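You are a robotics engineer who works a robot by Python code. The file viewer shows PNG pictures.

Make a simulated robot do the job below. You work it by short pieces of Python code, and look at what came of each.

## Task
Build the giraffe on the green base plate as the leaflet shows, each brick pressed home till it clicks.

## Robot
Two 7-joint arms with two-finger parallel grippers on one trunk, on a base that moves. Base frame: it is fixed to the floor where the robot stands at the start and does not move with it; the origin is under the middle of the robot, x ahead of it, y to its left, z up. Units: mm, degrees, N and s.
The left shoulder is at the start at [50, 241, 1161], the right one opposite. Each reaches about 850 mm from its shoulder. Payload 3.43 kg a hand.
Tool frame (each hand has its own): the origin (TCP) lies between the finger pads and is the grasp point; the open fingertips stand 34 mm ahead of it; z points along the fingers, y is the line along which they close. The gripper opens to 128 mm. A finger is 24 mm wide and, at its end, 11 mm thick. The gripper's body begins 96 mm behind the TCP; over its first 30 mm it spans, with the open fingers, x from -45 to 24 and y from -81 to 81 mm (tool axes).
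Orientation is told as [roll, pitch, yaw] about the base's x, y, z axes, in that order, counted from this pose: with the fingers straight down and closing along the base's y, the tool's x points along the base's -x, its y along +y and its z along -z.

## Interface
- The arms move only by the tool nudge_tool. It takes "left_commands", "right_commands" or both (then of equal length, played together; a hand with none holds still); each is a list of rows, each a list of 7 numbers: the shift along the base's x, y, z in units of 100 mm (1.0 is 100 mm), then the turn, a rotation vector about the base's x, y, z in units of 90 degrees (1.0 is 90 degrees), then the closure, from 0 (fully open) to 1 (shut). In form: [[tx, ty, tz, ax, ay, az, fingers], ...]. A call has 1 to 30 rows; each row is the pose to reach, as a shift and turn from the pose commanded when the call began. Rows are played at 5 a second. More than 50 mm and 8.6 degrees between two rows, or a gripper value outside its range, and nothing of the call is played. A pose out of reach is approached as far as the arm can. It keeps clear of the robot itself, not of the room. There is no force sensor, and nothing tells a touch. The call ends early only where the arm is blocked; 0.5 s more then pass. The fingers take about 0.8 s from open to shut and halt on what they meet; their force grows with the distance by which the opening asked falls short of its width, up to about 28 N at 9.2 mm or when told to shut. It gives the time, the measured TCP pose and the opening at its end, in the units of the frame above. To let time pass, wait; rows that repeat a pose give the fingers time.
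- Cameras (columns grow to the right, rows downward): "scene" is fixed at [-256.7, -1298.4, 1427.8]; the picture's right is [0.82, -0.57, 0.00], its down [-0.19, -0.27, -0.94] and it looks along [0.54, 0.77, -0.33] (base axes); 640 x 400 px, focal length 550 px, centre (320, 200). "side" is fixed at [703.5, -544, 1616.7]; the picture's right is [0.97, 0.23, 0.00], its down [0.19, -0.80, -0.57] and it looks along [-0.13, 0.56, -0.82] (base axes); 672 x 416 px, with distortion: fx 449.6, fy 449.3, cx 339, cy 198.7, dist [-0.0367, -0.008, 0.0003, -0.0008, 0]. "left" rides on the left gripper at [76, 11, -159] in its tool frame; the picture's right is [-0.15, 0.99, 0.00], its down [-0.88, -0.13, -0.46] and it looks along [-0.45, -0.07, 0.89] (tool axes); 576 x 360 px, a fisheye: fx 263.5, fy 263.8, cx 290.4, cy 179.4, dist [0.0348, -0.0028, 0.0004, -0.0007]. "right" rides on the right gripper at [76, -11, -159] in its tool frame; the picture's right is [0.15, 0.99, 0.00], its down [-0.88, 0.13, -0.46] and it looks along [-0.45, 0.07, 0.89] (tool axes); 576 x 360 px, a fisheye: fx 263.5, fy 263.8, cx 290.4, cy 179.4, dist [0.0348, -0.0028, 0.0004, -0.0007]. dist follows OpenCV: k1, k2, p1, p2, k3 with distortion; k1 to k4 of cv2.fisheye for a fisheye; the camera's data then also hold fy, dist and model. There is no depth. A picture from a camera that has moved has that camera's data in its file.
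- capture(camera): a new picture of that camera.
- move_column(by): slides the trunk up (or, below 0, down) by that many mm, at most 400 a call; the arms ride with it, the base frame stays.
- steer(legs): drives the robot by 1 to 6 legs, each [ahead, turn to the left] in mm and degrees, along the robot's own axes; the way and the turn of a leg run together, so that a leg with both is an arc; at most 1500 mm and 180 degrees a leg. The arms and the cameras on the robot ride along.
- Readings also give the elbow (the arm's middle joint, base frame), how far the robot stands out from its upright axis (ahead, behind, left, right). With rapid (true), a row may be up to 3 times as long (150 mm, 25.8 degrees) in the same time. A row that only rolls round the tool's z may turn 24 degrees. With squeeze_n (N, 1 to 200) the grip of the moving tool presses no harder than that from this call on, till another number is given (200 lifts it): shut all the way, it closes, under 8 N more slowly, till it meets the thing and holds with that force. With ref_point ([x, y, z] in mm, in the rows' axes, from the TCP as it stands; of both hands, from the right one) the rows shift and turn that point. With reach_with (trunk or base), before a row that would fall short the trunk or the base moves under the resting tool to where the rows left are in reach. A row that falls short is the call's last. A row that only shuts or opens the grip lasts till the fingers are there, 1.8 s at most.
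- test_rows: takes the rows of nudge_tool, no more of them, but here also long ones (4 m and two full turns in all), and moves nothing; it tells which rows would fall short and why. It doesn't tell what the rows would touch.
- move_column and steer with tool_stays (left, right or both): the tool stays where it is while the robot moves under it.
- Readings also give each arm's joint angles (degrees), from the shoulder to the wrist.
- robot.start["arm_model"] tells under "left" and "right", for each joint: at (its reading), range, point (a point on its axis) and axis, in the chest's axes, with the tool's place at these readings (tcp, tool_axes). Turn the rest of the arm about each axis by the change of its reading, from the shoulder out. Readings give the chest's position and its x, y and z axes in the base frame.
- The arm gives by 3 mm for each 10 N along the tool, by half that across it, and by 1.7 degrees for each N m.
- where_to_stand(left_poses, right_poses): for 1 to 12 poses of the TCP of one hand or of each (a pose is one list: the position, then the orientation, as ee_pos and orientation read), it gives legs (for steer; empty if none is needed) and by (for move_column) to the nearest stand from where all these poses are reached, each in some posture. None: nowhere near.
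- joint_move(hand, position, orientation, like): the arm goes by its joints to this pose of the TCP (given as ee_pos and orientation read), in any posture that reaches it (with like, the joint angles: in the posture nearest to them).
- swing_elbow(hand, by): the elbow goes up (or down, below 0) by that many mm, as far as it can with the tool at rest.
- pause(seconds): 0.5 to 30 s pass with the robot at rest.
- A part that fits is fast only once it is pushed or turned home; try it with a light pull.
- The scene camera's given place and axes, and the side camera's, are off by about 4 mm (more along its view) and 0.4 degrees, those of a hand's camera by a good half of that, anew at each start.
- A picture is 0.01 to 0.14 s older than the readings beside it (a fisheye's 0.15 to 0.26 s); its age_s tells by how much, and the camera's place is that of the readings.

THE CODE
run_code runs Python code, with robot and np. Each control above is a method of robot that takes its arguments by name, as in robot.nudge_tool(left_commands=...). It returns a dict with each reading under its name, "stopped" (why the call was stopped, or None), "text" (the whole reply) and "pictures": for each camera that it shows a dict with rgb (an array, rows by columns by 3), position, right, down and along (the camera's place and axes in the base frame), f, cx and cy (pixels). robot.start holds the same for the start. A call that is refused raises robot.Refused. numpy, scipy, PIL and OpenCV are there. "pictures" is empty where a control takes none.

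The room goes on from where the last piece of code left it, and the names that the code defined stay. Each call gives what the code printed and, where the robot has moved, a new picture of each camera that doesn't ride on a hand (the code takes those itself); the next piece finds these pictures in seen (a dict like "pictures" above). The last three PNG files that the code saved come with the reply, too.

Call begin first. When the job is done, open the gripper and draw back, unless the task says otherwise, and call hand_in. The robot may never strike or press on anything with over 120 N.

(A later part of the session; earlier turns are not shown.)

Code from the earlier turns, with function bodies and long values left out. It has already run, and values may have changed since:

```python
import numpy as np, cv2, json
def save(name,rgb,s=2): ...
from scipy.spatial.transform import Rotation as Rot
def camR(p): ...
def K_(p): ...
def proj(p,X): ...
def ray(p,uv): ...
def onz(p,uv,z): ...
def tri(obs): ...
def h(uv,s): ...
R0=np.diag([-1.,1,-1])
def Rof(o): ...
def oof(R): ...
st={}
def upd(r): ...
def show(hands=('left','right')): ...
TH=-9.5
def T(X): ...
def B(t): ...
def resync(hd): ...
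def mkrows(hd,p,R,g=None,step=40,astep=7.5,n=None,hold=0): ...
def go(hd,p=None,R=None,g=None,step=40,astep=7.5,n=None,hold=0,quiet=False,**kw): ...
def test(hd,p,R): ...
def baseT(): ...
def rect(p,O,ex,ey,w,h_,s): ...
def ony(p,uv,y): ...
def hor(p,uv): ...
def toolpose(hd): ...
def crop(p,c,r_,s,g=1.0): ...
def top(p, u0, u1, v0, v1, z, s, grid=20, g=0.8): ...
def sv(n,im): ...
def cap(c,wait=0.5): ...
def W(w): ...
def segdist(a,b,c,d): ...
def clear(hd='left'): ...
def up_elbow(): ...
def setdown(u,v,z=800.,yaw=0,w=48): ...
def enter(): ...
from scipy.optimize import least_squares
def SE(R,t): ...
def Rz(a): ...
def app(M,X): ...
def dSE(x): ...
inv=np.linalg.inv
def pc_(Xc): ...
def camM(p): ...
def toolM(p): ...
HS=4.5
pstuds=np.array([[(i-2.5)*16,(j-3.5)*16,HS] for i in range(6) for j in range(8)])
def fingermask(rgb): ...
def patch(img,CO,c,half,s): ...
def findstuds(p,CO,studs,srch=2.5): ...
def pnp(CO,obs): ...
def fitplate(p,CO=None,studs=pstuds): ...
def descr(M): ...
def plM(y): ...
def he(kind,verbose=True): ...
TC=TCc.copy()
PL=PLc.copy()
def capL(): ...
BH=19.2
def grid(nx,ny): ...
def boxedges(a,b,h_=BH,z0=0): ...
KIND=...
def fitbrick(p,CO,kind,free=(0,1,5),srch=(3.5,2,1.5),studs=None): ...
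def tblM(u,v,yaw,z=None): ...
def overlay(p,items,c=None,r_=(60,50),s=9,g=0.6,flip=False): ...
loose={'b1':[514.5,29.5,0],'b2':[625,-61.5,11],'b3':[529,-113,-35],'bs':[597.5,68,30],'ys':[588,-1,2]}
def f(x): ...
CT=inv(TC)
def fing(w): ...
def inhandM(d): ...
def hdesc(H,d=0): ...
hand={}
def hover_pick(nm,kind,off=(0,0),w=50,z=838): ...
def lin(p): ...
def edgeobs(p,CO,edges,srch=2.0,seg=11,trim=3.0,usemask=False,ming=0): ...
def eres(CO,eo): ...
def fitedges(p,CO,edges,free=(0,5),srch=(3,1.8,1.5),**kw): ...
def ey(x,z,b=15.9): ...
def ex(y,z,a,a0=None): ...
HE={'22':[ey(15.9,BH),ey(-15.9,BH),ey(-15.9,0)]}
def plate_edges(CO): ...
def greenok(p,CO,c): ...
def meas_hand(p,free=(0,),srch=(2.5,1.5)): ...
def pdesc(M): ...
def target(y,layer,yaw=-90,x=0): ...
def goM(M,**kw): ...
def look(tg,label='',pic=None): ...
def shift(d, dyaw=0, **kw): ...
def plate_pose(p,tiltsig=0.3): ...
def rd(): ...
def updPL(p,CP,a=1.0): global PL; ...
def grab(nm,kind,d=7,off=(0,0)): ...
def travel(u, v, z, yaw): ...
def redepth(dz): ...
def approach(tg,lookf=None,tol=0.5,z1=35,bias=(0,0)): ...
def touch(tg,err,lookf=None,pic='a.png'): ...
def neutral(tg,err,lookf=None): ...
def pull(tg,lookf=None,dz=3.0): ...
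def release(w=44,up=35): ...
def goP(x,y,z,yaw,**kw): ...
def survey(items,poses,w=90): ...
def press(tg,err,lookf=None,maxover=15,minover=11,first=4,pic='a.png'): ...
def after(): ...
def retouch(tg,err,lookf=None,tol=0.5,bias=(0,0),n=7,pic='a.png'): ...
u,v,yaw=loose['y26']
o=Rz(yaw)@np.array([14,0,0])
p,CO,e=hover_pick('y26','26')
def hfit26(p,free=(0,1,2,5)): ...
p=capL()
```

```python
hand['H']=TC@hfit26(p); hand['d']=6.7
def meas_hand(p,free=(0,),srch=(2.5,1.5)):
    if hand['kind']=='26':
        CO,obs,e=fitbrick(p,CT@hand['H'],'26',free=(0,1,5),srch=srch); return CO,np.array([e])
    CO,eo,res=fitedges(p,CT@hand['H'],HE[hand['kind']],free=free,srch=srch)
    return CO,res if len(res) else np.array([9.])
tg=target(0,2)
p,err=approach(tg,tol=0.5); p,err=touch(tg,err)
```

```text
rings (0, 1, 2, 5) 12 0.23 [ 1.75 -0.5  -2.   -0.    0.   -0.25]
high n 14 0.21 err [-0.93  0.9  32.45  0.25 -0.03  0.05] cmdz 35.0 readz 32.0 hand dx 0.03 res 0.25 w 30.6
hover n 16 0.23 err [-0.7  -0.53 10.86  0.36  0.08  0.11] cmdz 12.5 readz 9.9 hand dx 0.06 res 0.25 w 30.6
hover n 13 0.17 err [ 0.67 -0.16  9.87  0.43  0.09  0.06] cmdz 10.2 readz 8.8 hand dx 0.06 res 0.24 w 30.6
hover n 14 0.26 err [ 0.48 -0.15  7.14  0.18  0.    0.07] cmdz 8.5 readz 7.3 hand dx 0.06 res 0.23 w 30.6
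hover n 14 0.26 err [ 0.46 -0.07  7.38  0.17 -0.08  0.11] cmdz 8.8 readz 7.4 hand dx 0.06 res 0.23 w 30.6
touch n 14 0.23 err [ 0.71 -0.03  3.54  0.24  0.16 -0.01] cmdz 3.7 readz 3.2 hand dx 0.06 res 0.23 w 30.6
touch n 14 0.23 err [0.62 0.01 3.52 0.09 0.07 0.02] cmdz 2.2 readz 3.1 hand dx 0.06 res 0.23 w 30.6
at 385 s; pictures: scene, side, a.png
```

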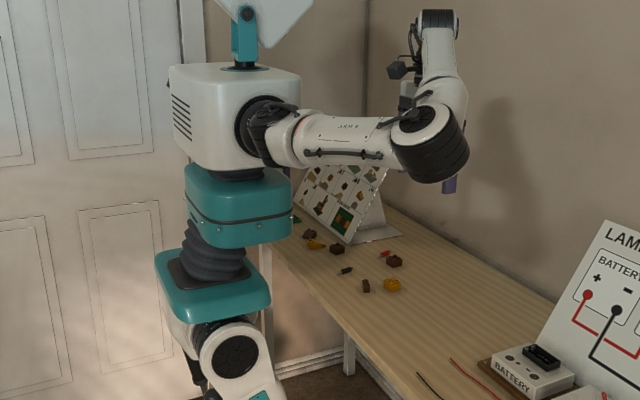

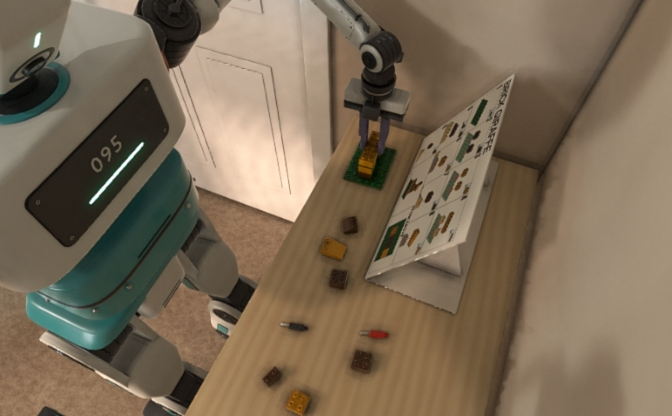

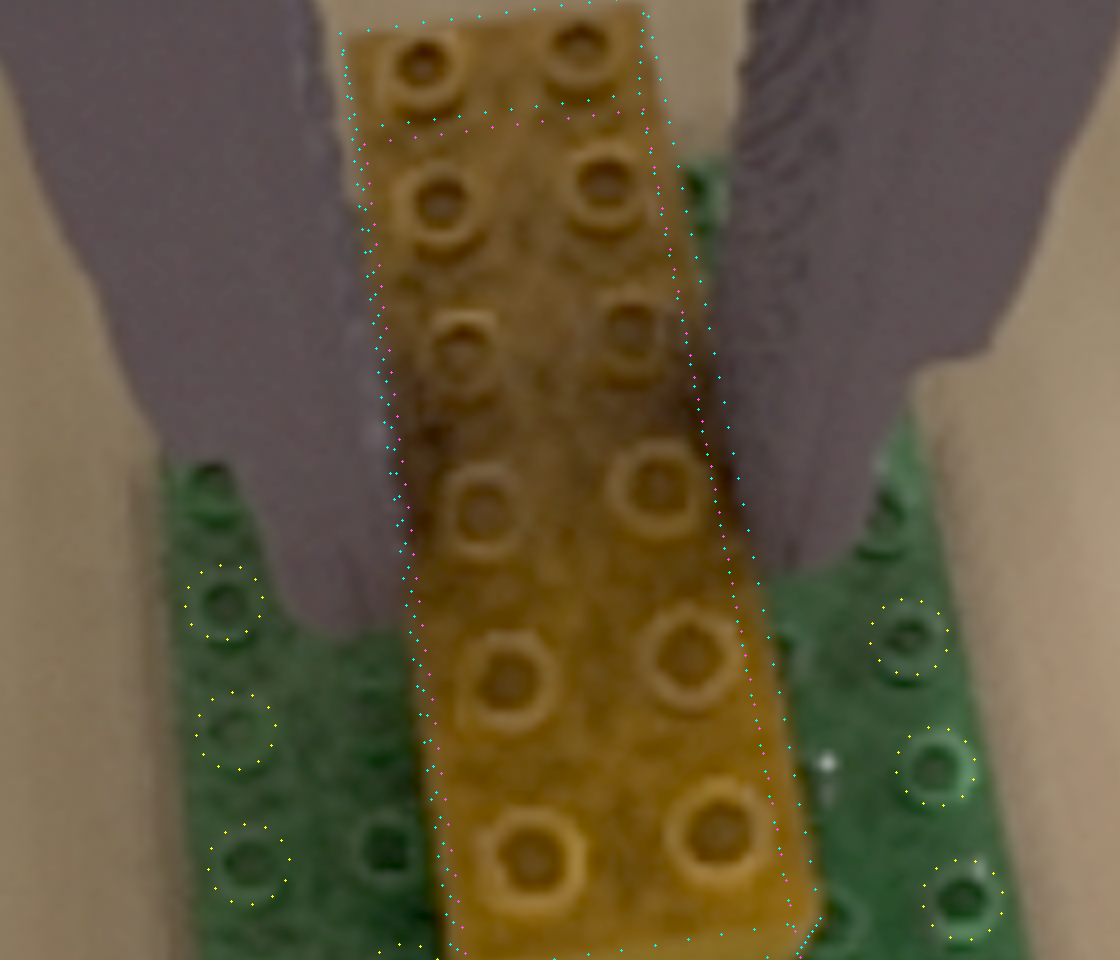

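```python
p,err=retouch(tg,err,tol=0.4)
```

```text
retouch n 16 0.25 err [ 0.39  0.04  3.09 -0.19  0.13 -0.02] cmdz 2.2 readz 2.8 hand dx 0.06 res 0.22 w 30.6
at 387 s; pictures: scene, side, a.png
```

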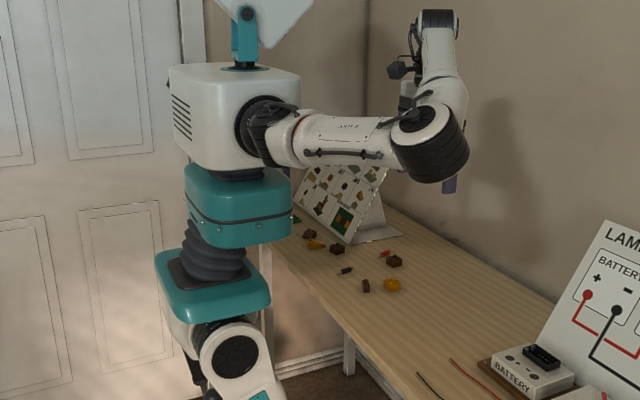

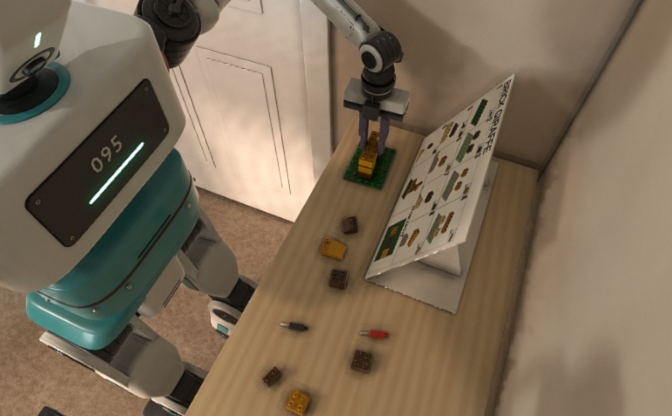

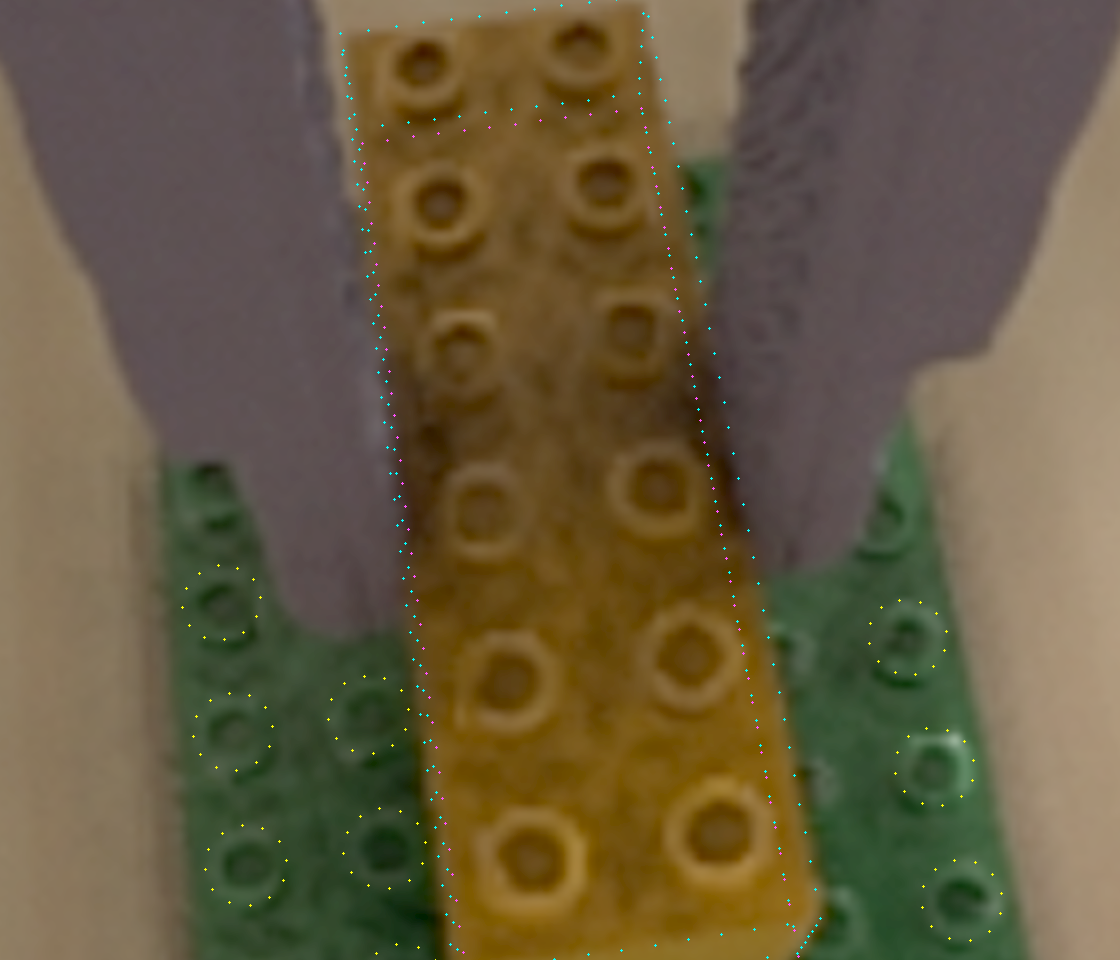

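```python
p,err,drop=press(tg,err,maxover=17,minover=14)
hfit26(p,(0,1,2,4,5))
p,err=neutral(tg,err)
if drop>2.0: p,err=pull(tg); hfit26(p,(0,1,2,4,5))
```

```text
press 4 n 14 0.24 err [ 0.43  0.03  3.11 -0.18  0.07 -0.01] cmdz -1.8 readz 2.7 hand dx 0.05 res 0.21 w 30.6
press 6.5 n 14 0.26 err [ 0.44  0.13  3.27 -0.18  0.2  -0.02] cmdz -4.3 readz 2.7 hand dx 0.05 res 0.22 w 30.6
press 9.0 n 15 0.24 err [ 0.41 -0.01  3.03 -0.08  0.09 -0.05] cmdz -6.8 readz 2.7 hand dx 0.06 res 0.20 w 30.6
press 11.5 n 14 0.23 err [ 0.44  0.02  3.14 -0.08 -0.11  0.02] cmdz -9.3 readz 2.5 hand dx 0.08 res 0.26 w 30.6
press 14.0 n 14 0.22 err [ 0.68 -0.05  2.86  0.15 -0.23  0.07] cmdz -11.8 readz 2.4 hand dx 0.11 res 0.26 w 30.6
press 16.5 n 14 0.24 err [ 0.6  -0.26 -0.11  0.48 -0.09  0.09] cmdz -14.3 readz 0.2 hand dx 0.88 res 0.58 w 30.5
dropped 3.2
rings (0, 1, 2, 4, 5) 12 0.31 [ 1.34 -0.4   3.53 -0.    0.03 -0.36]
neutral n 16 0.28 err [-0.1  -0.73 -0.49 -0.1   0.16 -0.06] cmdz -0.1 readz 1.0 hand dx 0.87 res 0.57 w 30.5
pull n 16 0.23 err [-0.19 -0.71 -0.37 -0.18  0.11 -0.06] cmdz 2.9 readz 2.3 hand dx 0.87 res 0.57 w 30.5
   scene shift px [-1.17 -0.35]
rings (0, 1, 2, 4, 5) 12 0.28 [ 1.36 -0.35  3.52  0.   -0.04 -0.34]
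at 397 s; pictures: scene, side, a.png
```

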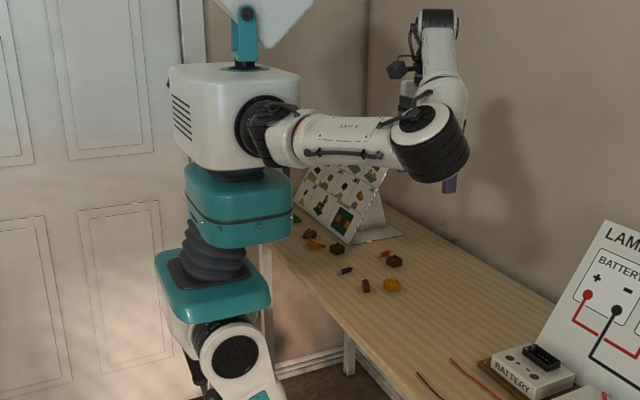

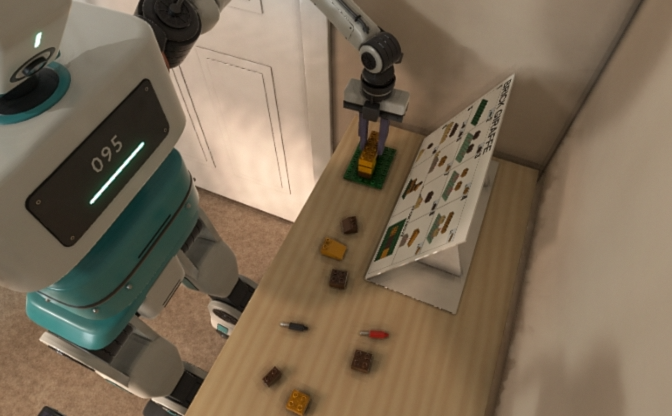

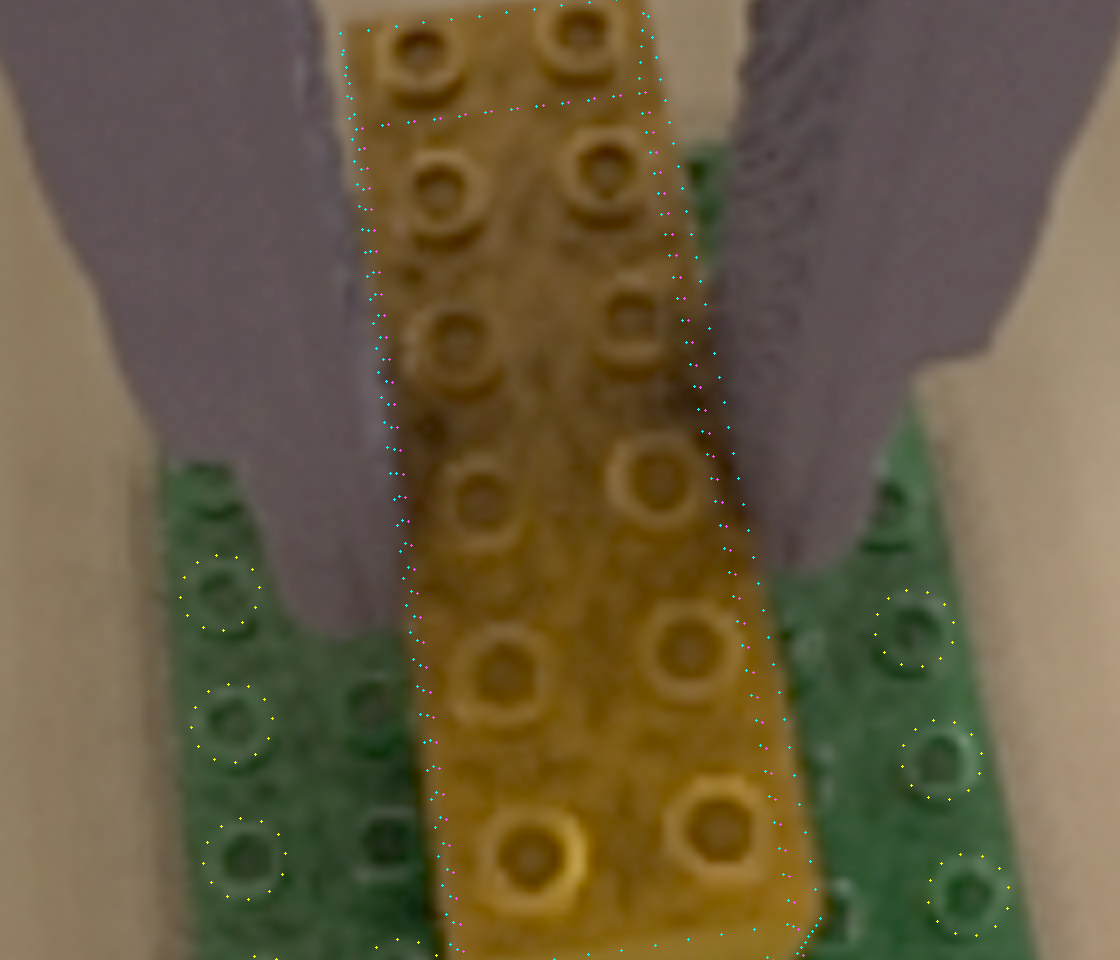

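```python
release(); after()
ps=survey([('body',target(0,2),'26')],[(0,-10,115,-90),(0,-60,115,-90),(0,0,115,0),(-60,0,115,0),(0,10,115,90),(0,60,115,90),(30,0,115,0)],w=110)
p=ps[-1]
sv('a.png',overlay(p,[(p['CP']@target(0,2),KIND['26']['st'],KIND['26']['E'])]+[(p['CP']@target(y,1),[],KIND['22']['E'],(255,80,255)) for y in (32,-32)],r_=(90,60),s=7,flip=True))
goP(0,0,125,0)
M=PL@SE(Rz(0)@R0,[0,0,0]); 
go('left',B([600,254,880]),[0,-35,TH+2]); p=capL(); CP,n,e=plate_pose(p); print(n,e)
sv('b.png',crop(p,pc_(app(CP,[0,0,30]))[0],(90,65),7,0.7)[0][::-1,::-1])
```

```text
PL [577.84 255.94   2.1 ]
PL [576.97 254.75   2.32]
body n 59 off (own axes) x,y,z,yaw [-0.15  0.39  6.41 -0.18] rms 0.49
left T [598.85 253.01 878.9 ] o [-0.1, -35.3, -7.6] err [-1.29 -0.79 -1.1 ] [-0.12 -0.29 -0.16] w 109.7 elbT [ 243.11  327.92 1264.6 ] q [46.9, 108.5, -88.1, 127.5, 35.1, -23.8, 59.2]
13 0.17474169277215937
at 418 s; pictures: scene, side, a.png, b.png
```

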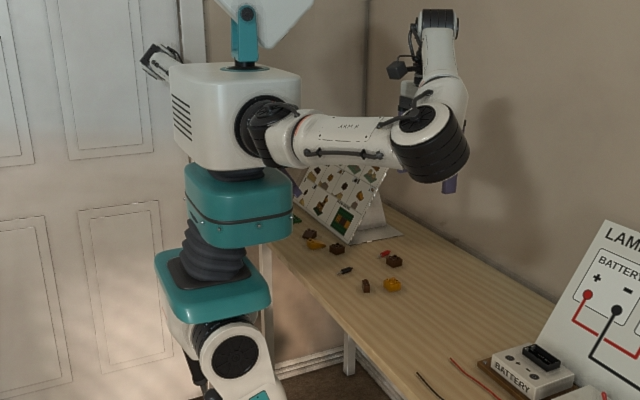

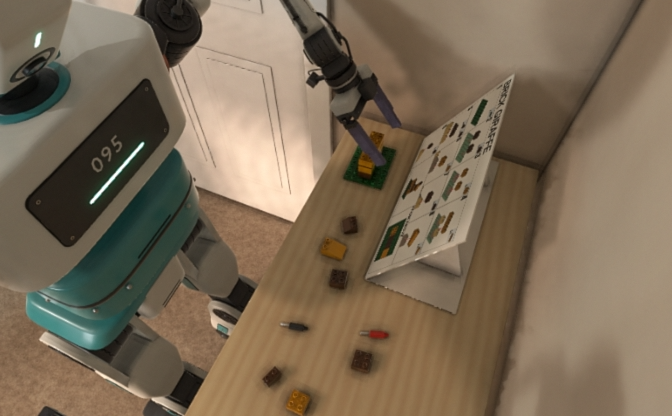

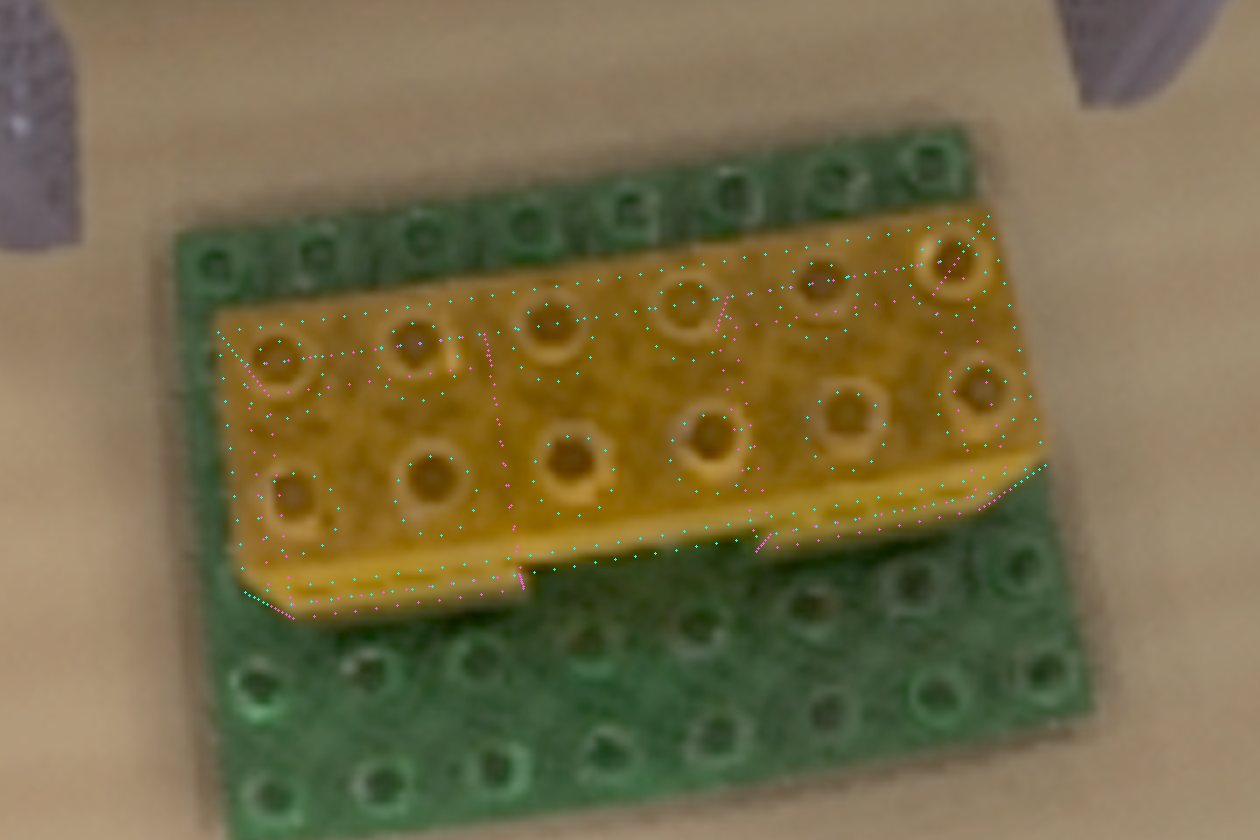

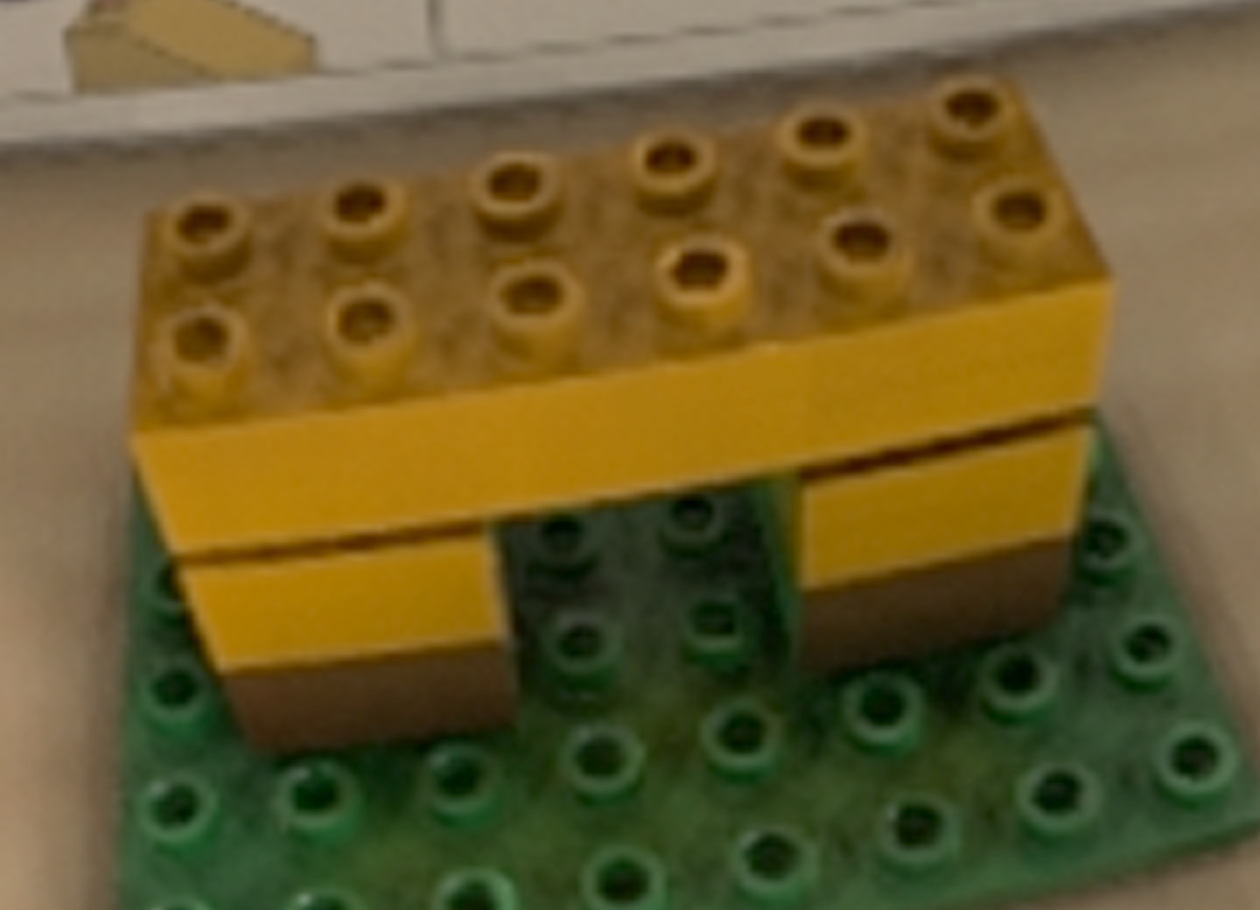

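```python
def tipz(label=''):
    p=capL(); CP,n,e=plate_pose(p); M=inv(CP)@CT; t=app(M,[0,0,34])[0]; c=app(inv(PL)@p['cmd'],[0,0,34])[0]; r_=app(inv(PL)@toolM(p),[0,0,34])[0]
    print(label,'n',n,f'{e:.2f}','tip',t,'cmd',c,f'readz {r_[2]:.1f}'); p['CP']=CP; return p,t
goP(0,0,135,0,g=W(110)); goP(0,0,125,-90,g=W(5))
goP(0,0,34+72,-90); p,t=tipz('above')
shift([-t[0],-t[1],-4]); p,t=tipz('near')
shift([-t[0]*.6,-t[1]*.6,-4]); p,t=tipz('touch')
shift([0,0,-3]); p,t=tipz('touch'); z0=t[2]
sv('a.png',crop(p,(290,150),(80,70),7,0.7)[0][::-1,::-1])
```

```text
above n 20 0.23 tip [-0.31  0.66 69.83] cmd [ 0.  0. 72.] readz 68.6
near n 20 0.23 tip [ 0.66  0.02 67.22] cmd [ 0.31 -0.66 68.  ] readz 66.2
touch n 20 0.26 tip [-0.82 -0.51 62.73] cmd [-0.09 -0.68 64.  ] readz 62.9
touch n 21 0.25 tip [-0.57  0.18 60.6 ] cmd [-0.09 -0.68 61.  ] readz 61.5
at 426 s; pictures: scene, side, a.png
```

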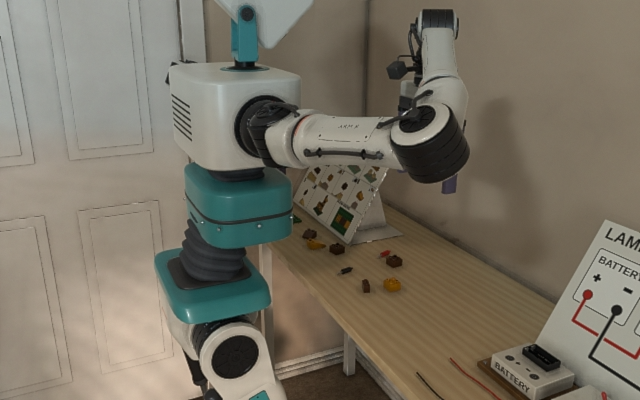

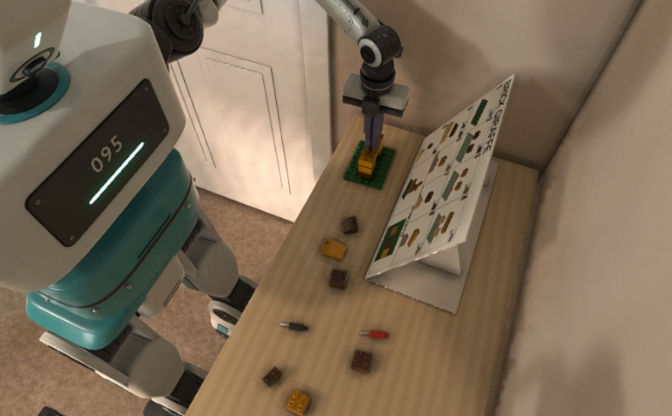

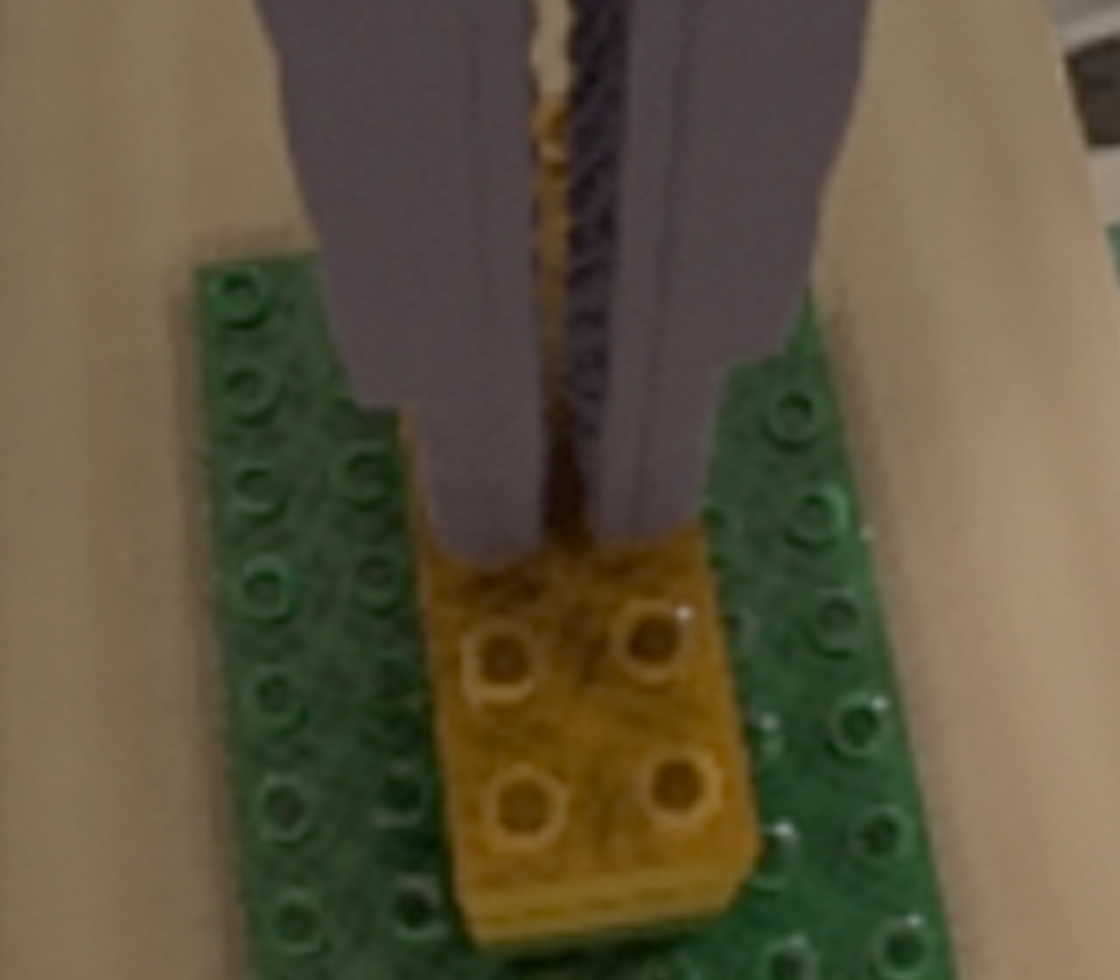

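```python
tot=0; z0=None
for s_ in (3,3,3,3,3,3,3):
    shift([0,0,-s_],step=2); tot+=s_; p,t=tipz(f'press {tot}')
    if z0 is None: z0=t[2]
    if t[2]<58.3: break
sv('a.png',crop(p,(290,150),(80,70),7,0.7)[0][::-1,::-1])
```

```text
press 3 n 22 0.27 tip [-0.45  0.14 60.51] cmd [-0.09 -0.68 58.  ] readz 61.3
press 6 n 22 0.25 tip [-0.36  0.06 60.45] cmd [-0.09 -0.68 55.  ] readz 61.2
press 9 n 22 0.34 tip [-0.41  0.02 60.2 ] cmd [-0.09 -0.68 52.  ] readz 60.6
press 12 n 21 0.23 tip [-0.32 -0.05 57.73] cmd [-0.09 -0.68 49.  ] readz 58.0
at 431 s; pictures: scene, side, a.png
```

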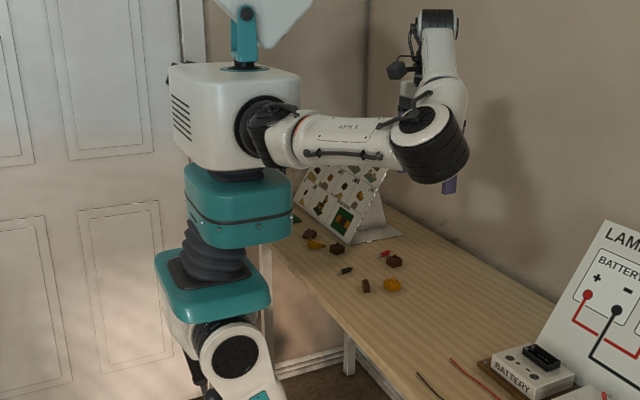

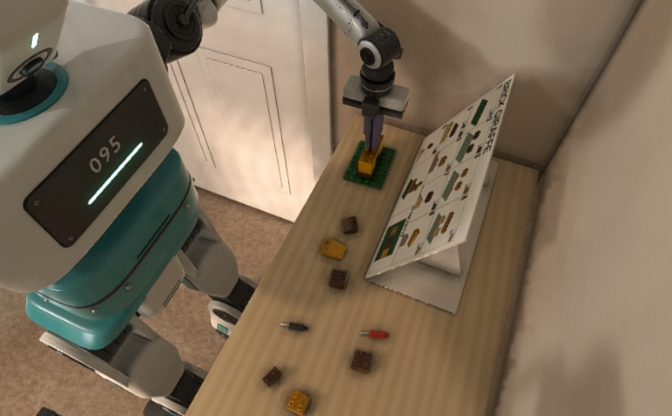

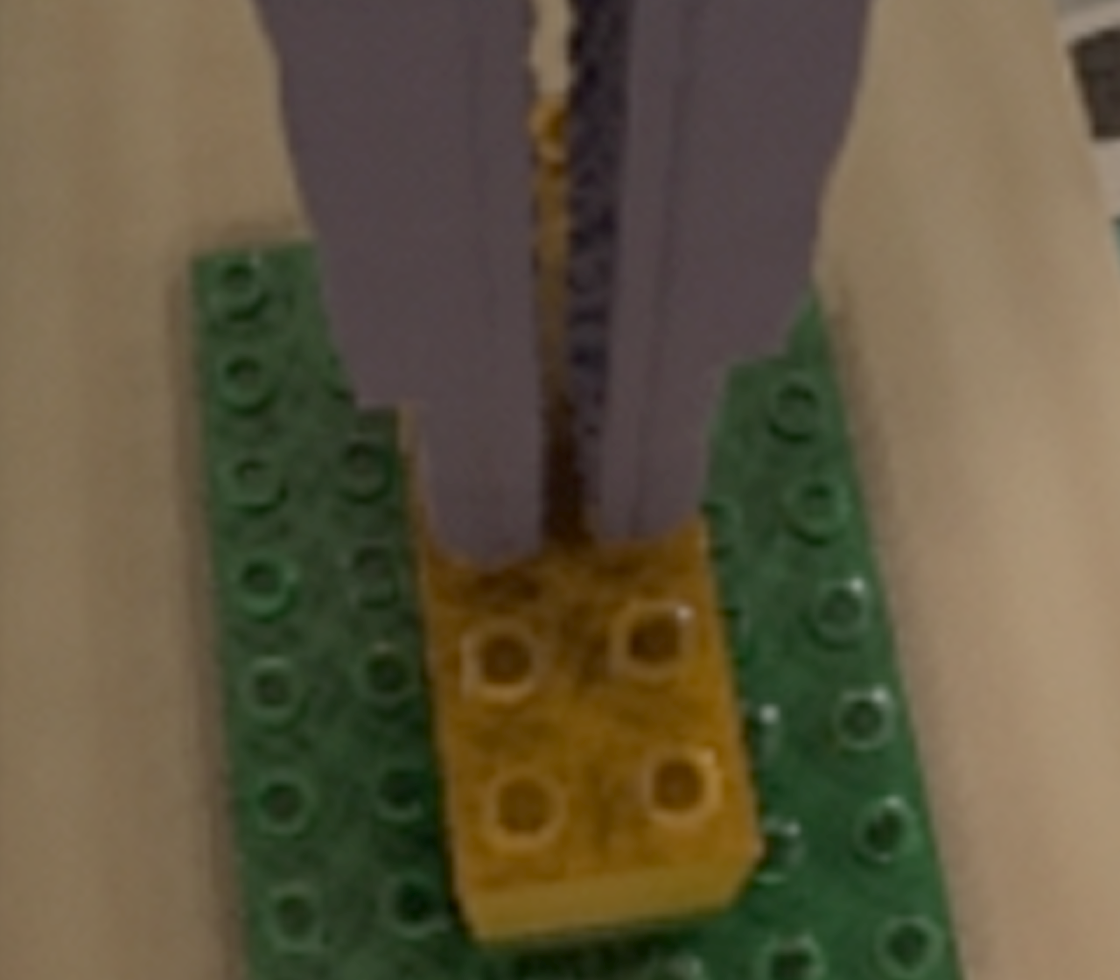

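```python
for s_ in (3,3):
    shift([0,0,-s_],step=2); p,t=tipz('more')
shift([0,0,16],step=4); shift([0,0,30]); 
def sideview(ztop,name='b.png',y=0):
    goP(0,y,ztop+34+40,0,g=W(115))
    go('left',B([600,254+y,770+ztop+48]),[0,-38,TH+2],quiet=True); p=capL(); CP,n,e=plate_pose(p); p['CP']=CP
    s=7 if ztop<90 else 5.5; hh=65 if ztop<90 else 95
    sv(name,crop(p,pc_(app(CP,[0,0,ztop*0.6]))[0],(95,hh),s,0.7)[0][::-1,::-1]); 
    goP(0,y,ztop+34+40,0); return p
after(); pv=sideview(58)
```

```text
more n 21 0.25 tip [-0.3  -0.02 57.85] cmd [-0.09 -0.68 46.  ] readz 57.9
more n 20 0.27 tip [-0.28  0.02 57.83] cmd [-0.09 -0.68 43.  ] readz 57.8
PL [577.25 254.15   2.16]
at 442 s; pictures: scene, side, b.png
```

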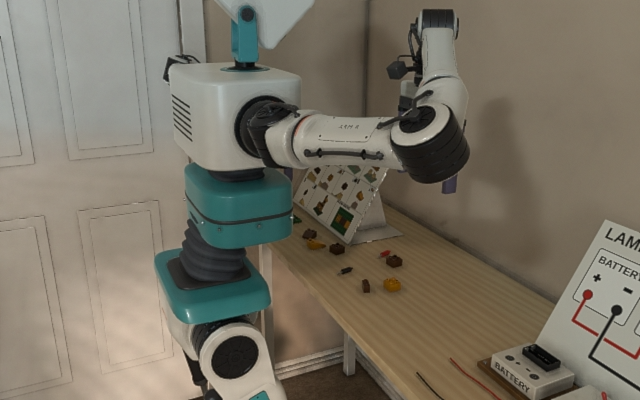

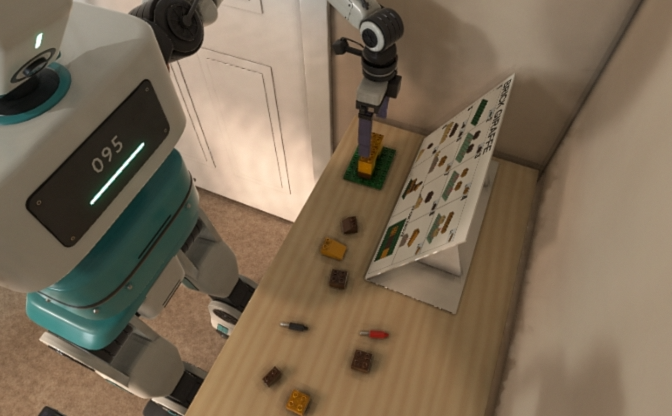

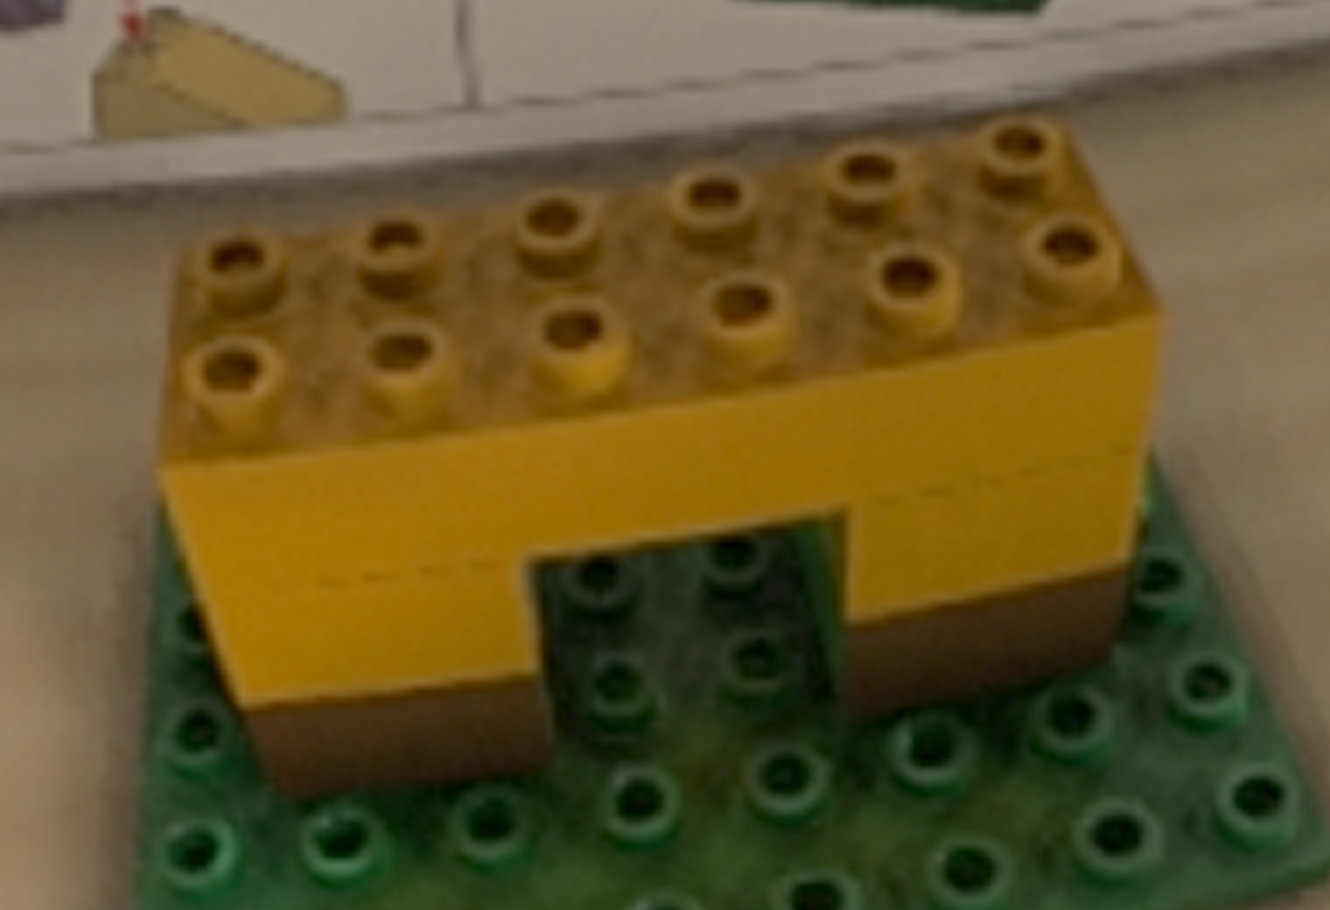

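```python
HALF={'22':(15.9,15.9),'26':(47.9,15.9),'12':(7.9,15.9),'bs':(15.9,15.9),'ys':(23.9,15.9)}
built=[(target(32,0),'22'),(target(-32,0),'22'),(target(32,1),'22'),(target(-32,1),'22'),(target(0,2),'26')]
def blocked(c,P,M,kind,top=BH+HS,pad=0.5):
    o=app(inv(M),c)[0]; Q=app(inv(M),P); a,b=HALF[kind]; lo=np.array([-a-pad,-b-pad,0]); hi=np.array([a+pad,b+pad,top]); d=Q-o
    with np.errstate(divide='ignore',invalid='ignore'):
        t0=(lo-o)/d; t1=(hi-o)/d
    tn=np.minimum(t0,t1).max(1); tf=np.maximum(t0,t1).min(1); return ((tn<tf)&(tn<0.999)&(tf>0)).any()
_rim=np.array([[0,0,0],[4.7,0,0],[-4.7,0,0],[0,4.7,0],[0,-4.7,0]])
def visstuds(CP,held=True):
    c=inv(CP)[:3,3]; boxes=list(built)+([(inv(CP)@CT@hand['H'],hand['kind'])] if held else []); out=[]
    for i,(M,k) in enumerate(built):
        for s_ in app(M,KIND[k]['st']):
            if not any(blocked(c,s_+_rim,M2,k2,top=(BH+HS if M2[2,3]+BH>s_[2] else BH)) for j,(M2,k2) in enumerate(boxes) if j!=i): out.append(s_)
    return out
def plate_pose2(p,held=True,tiltsig=0.3):
    CO0=inv(p['Mr'])@PL; CO=CO0; c=inv(CO)[:3,3]
    for s_ in (3.5,2,1.5):
        c=inv(CO)[:3,3]
        ps_=[q for q in pstuds if greenok(p,CO,q) and not any(blocked(c,q+_rim,M2,k2,top=BH) for M2,k2 in built)]
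        obs=findstuds(p,CO,ps_,s_); ob2=findstuds(p,CO,visstuds(CO,held),s_); obs=obs+ob2
        X=np.array([o[0] for o in obs]); uv=np.array([o[1] for o in obs]); w=np.array([o[2] for o in obs])[:,None]
        def g(x):
            r_=((pc_(app(CO0@dSE(x),X))-uv)*w/0.12).ravel(); return np.r_[np.sign(r_)*np.sqrt(2*(np.sqrt(1+r_**2)-1)),x[3:5]/tiltsig,x[2]/3]
        r=least_squares(g,np.zeros(6)); CO=CO0@dSE(r.x)
    return CO,(len(obs)-len(ob2),len(ob2)),np.sqrt(np.mean((pc_(app(CO,X))-uv)**2)),X
def look2(tg,label='',pic=None):
    p=capL(); CP,n,e,X=plate_pose2(p); CH,res=meas_hand(p)
    def er(CP):
        M=inv(CP)@CT@hand['H']; return np.r_[M[:3,3]-tg[:3,3],Rot.from_matrix(M[:3,:3]@tg[:3,:3].T).as_rotvec(degrees=True)]
    err=er(CP)
    try: e1=er(plate_pose(p)[0])[:3]
    except Exception as ex_: e1=None
    cz=(inv(PL)@p['cmd']@hand['H'])[2,3]-tg[2,3]; rz=(inv(PL)@toolM(p)@hand['H'])[2,3]-tg[2,3]
    print(label,'n',n,f'{e:.2f}','err',err,'plate only',e1,f'cmdz {cz:.1f} readz {rz:.1f}','hand dx %.2f'%(inv(hand['H'])@TC@CH)[0,3],'w',p['w'])
    p['CP']=CP; p['err']=err
    if pic: sv(pic,overlay(p,[(CT@hand['H'],[],KIND[hand['kind']]['E']),(CP@tg,[],KIND[hand['kind']]['E'][1::3],(255,80,255)),(CP,X,[],(255,255,255))],c=pc_(app(CT@hand['H'],[-15,0,0]))[0],r_=(70,70),s=7.5,flip=True))
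    return p,err
travel(600,100,920,0); travel(620,-50,880,10)
hover_pick('b2','22'); grab('b2','22',5)
```

```text
b2 4 0.13 [625.31 -61.58  10.46] q [46.7, 39.3, -66.3, 115.9, 58.2, -98.0, 78.5]
left T [625.35 -60.42 802.3 ] o [0.2, 0.0, 1.2] err [ 0.23  1.14 -1.7 ] [0.2  0.   0.24] w 50.0 elbT [ 485.12  209.24 1033.6 ] q [44.0, 38.3, -68.4, 111.9, 54.3, -93.8, 76.1]
gripped w 30.5 d 4.1 [ 0.15 -0.4   0.   -0.    0.   -0.25] [ 0.23  0.23 -0.36 -0.28  0.12  0.01]
lifted  w 30.5 [ 0.23 -0.4   0.   -0.    0.   -0.25] [ 0.41  0.44 -0.13 -0.1  -0.07 -0.21]
   free z,yaw [ 1.06 -0.4  -2.37 -0.    0.   -0.33] [-0.02  0.03 -0.06  0.01  0.09 -0.04]
at 451 s; pictures: scene, side, hand.png
```

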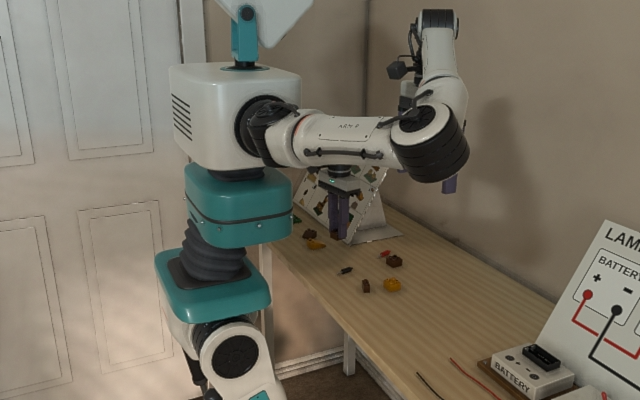

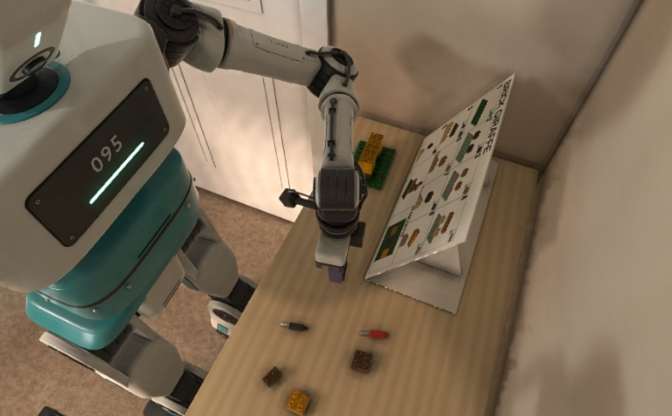

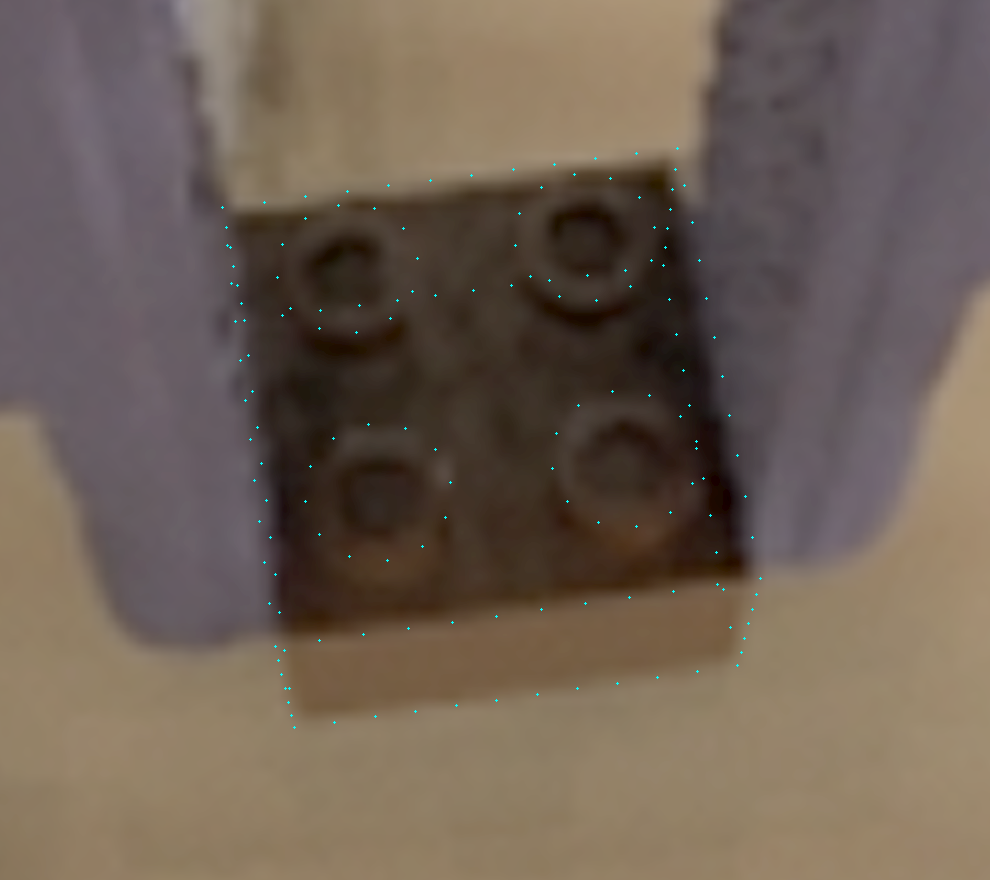

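```python
tg=target(-32,3)
travel(600,0,910,0); travel(560,170,920,-70)
p,err=approach(tg,look2,tol=0.5); p,err=touch(tg,err,look2)
```

```text
high n (21, 8) 0.21 err [-0.27 -0.14 35.52 -0.62  0.24  0.14] plate only [-0.27 -1.13 35.25] cmdz 35.0 readz 34.9 hand dx -0.09 w 30.5
hover n (22, 8) 0.22 err [-0.07  0.47  9.95 -0.64  0.22  0.27] plate only [-0.26 -0.2   9.49] cmdz 9.5 readz 10.3 hand dx 0.03 w 30.5
hover n (22, 8) 0.26 err [ 0.97  0.09  8.5  -0.57  0.25 -0.28] plate only [ 0.81 -0.74  7.79] cmdz 7.8 readz 8.4 hand dx 0.05 w 30.5
hover n (22, 8) 0.22 err [-0.49 -0.36  7.35 -0.63  0.2  -0.32] plate only [-0.52 -1.24  6.55] cmdz 7.1 readz 6.9 hand dx 0.05 w 30.5
hover n (22, 8) 0.21 err [-0.17  0.27  7.43 -0.63  0.24  0.26] plate only [-0.4  -0.53  6.74] cmdz 7.2 readz 6.5 hand dx 0.05 w 30.5
touch n (22, 8) 0.21 err [-0.24  0.11  4.22 -0.58  0.14  0.15] plate only [-0.27 -0.73  3.35] cmdz 2.0 readz 3.6 hand dx 0.08 w 30.5
touch n (21, 8) 0.20 err [-0.16  0.15  4.2  -0.56  0.19  0.14] plate only [-0.18 -0.62  3.43] cmdz 0.5 readz 3.2 hand dx 0.07 w 30.5
at 463 s; pictures: scene, side, a.png
```

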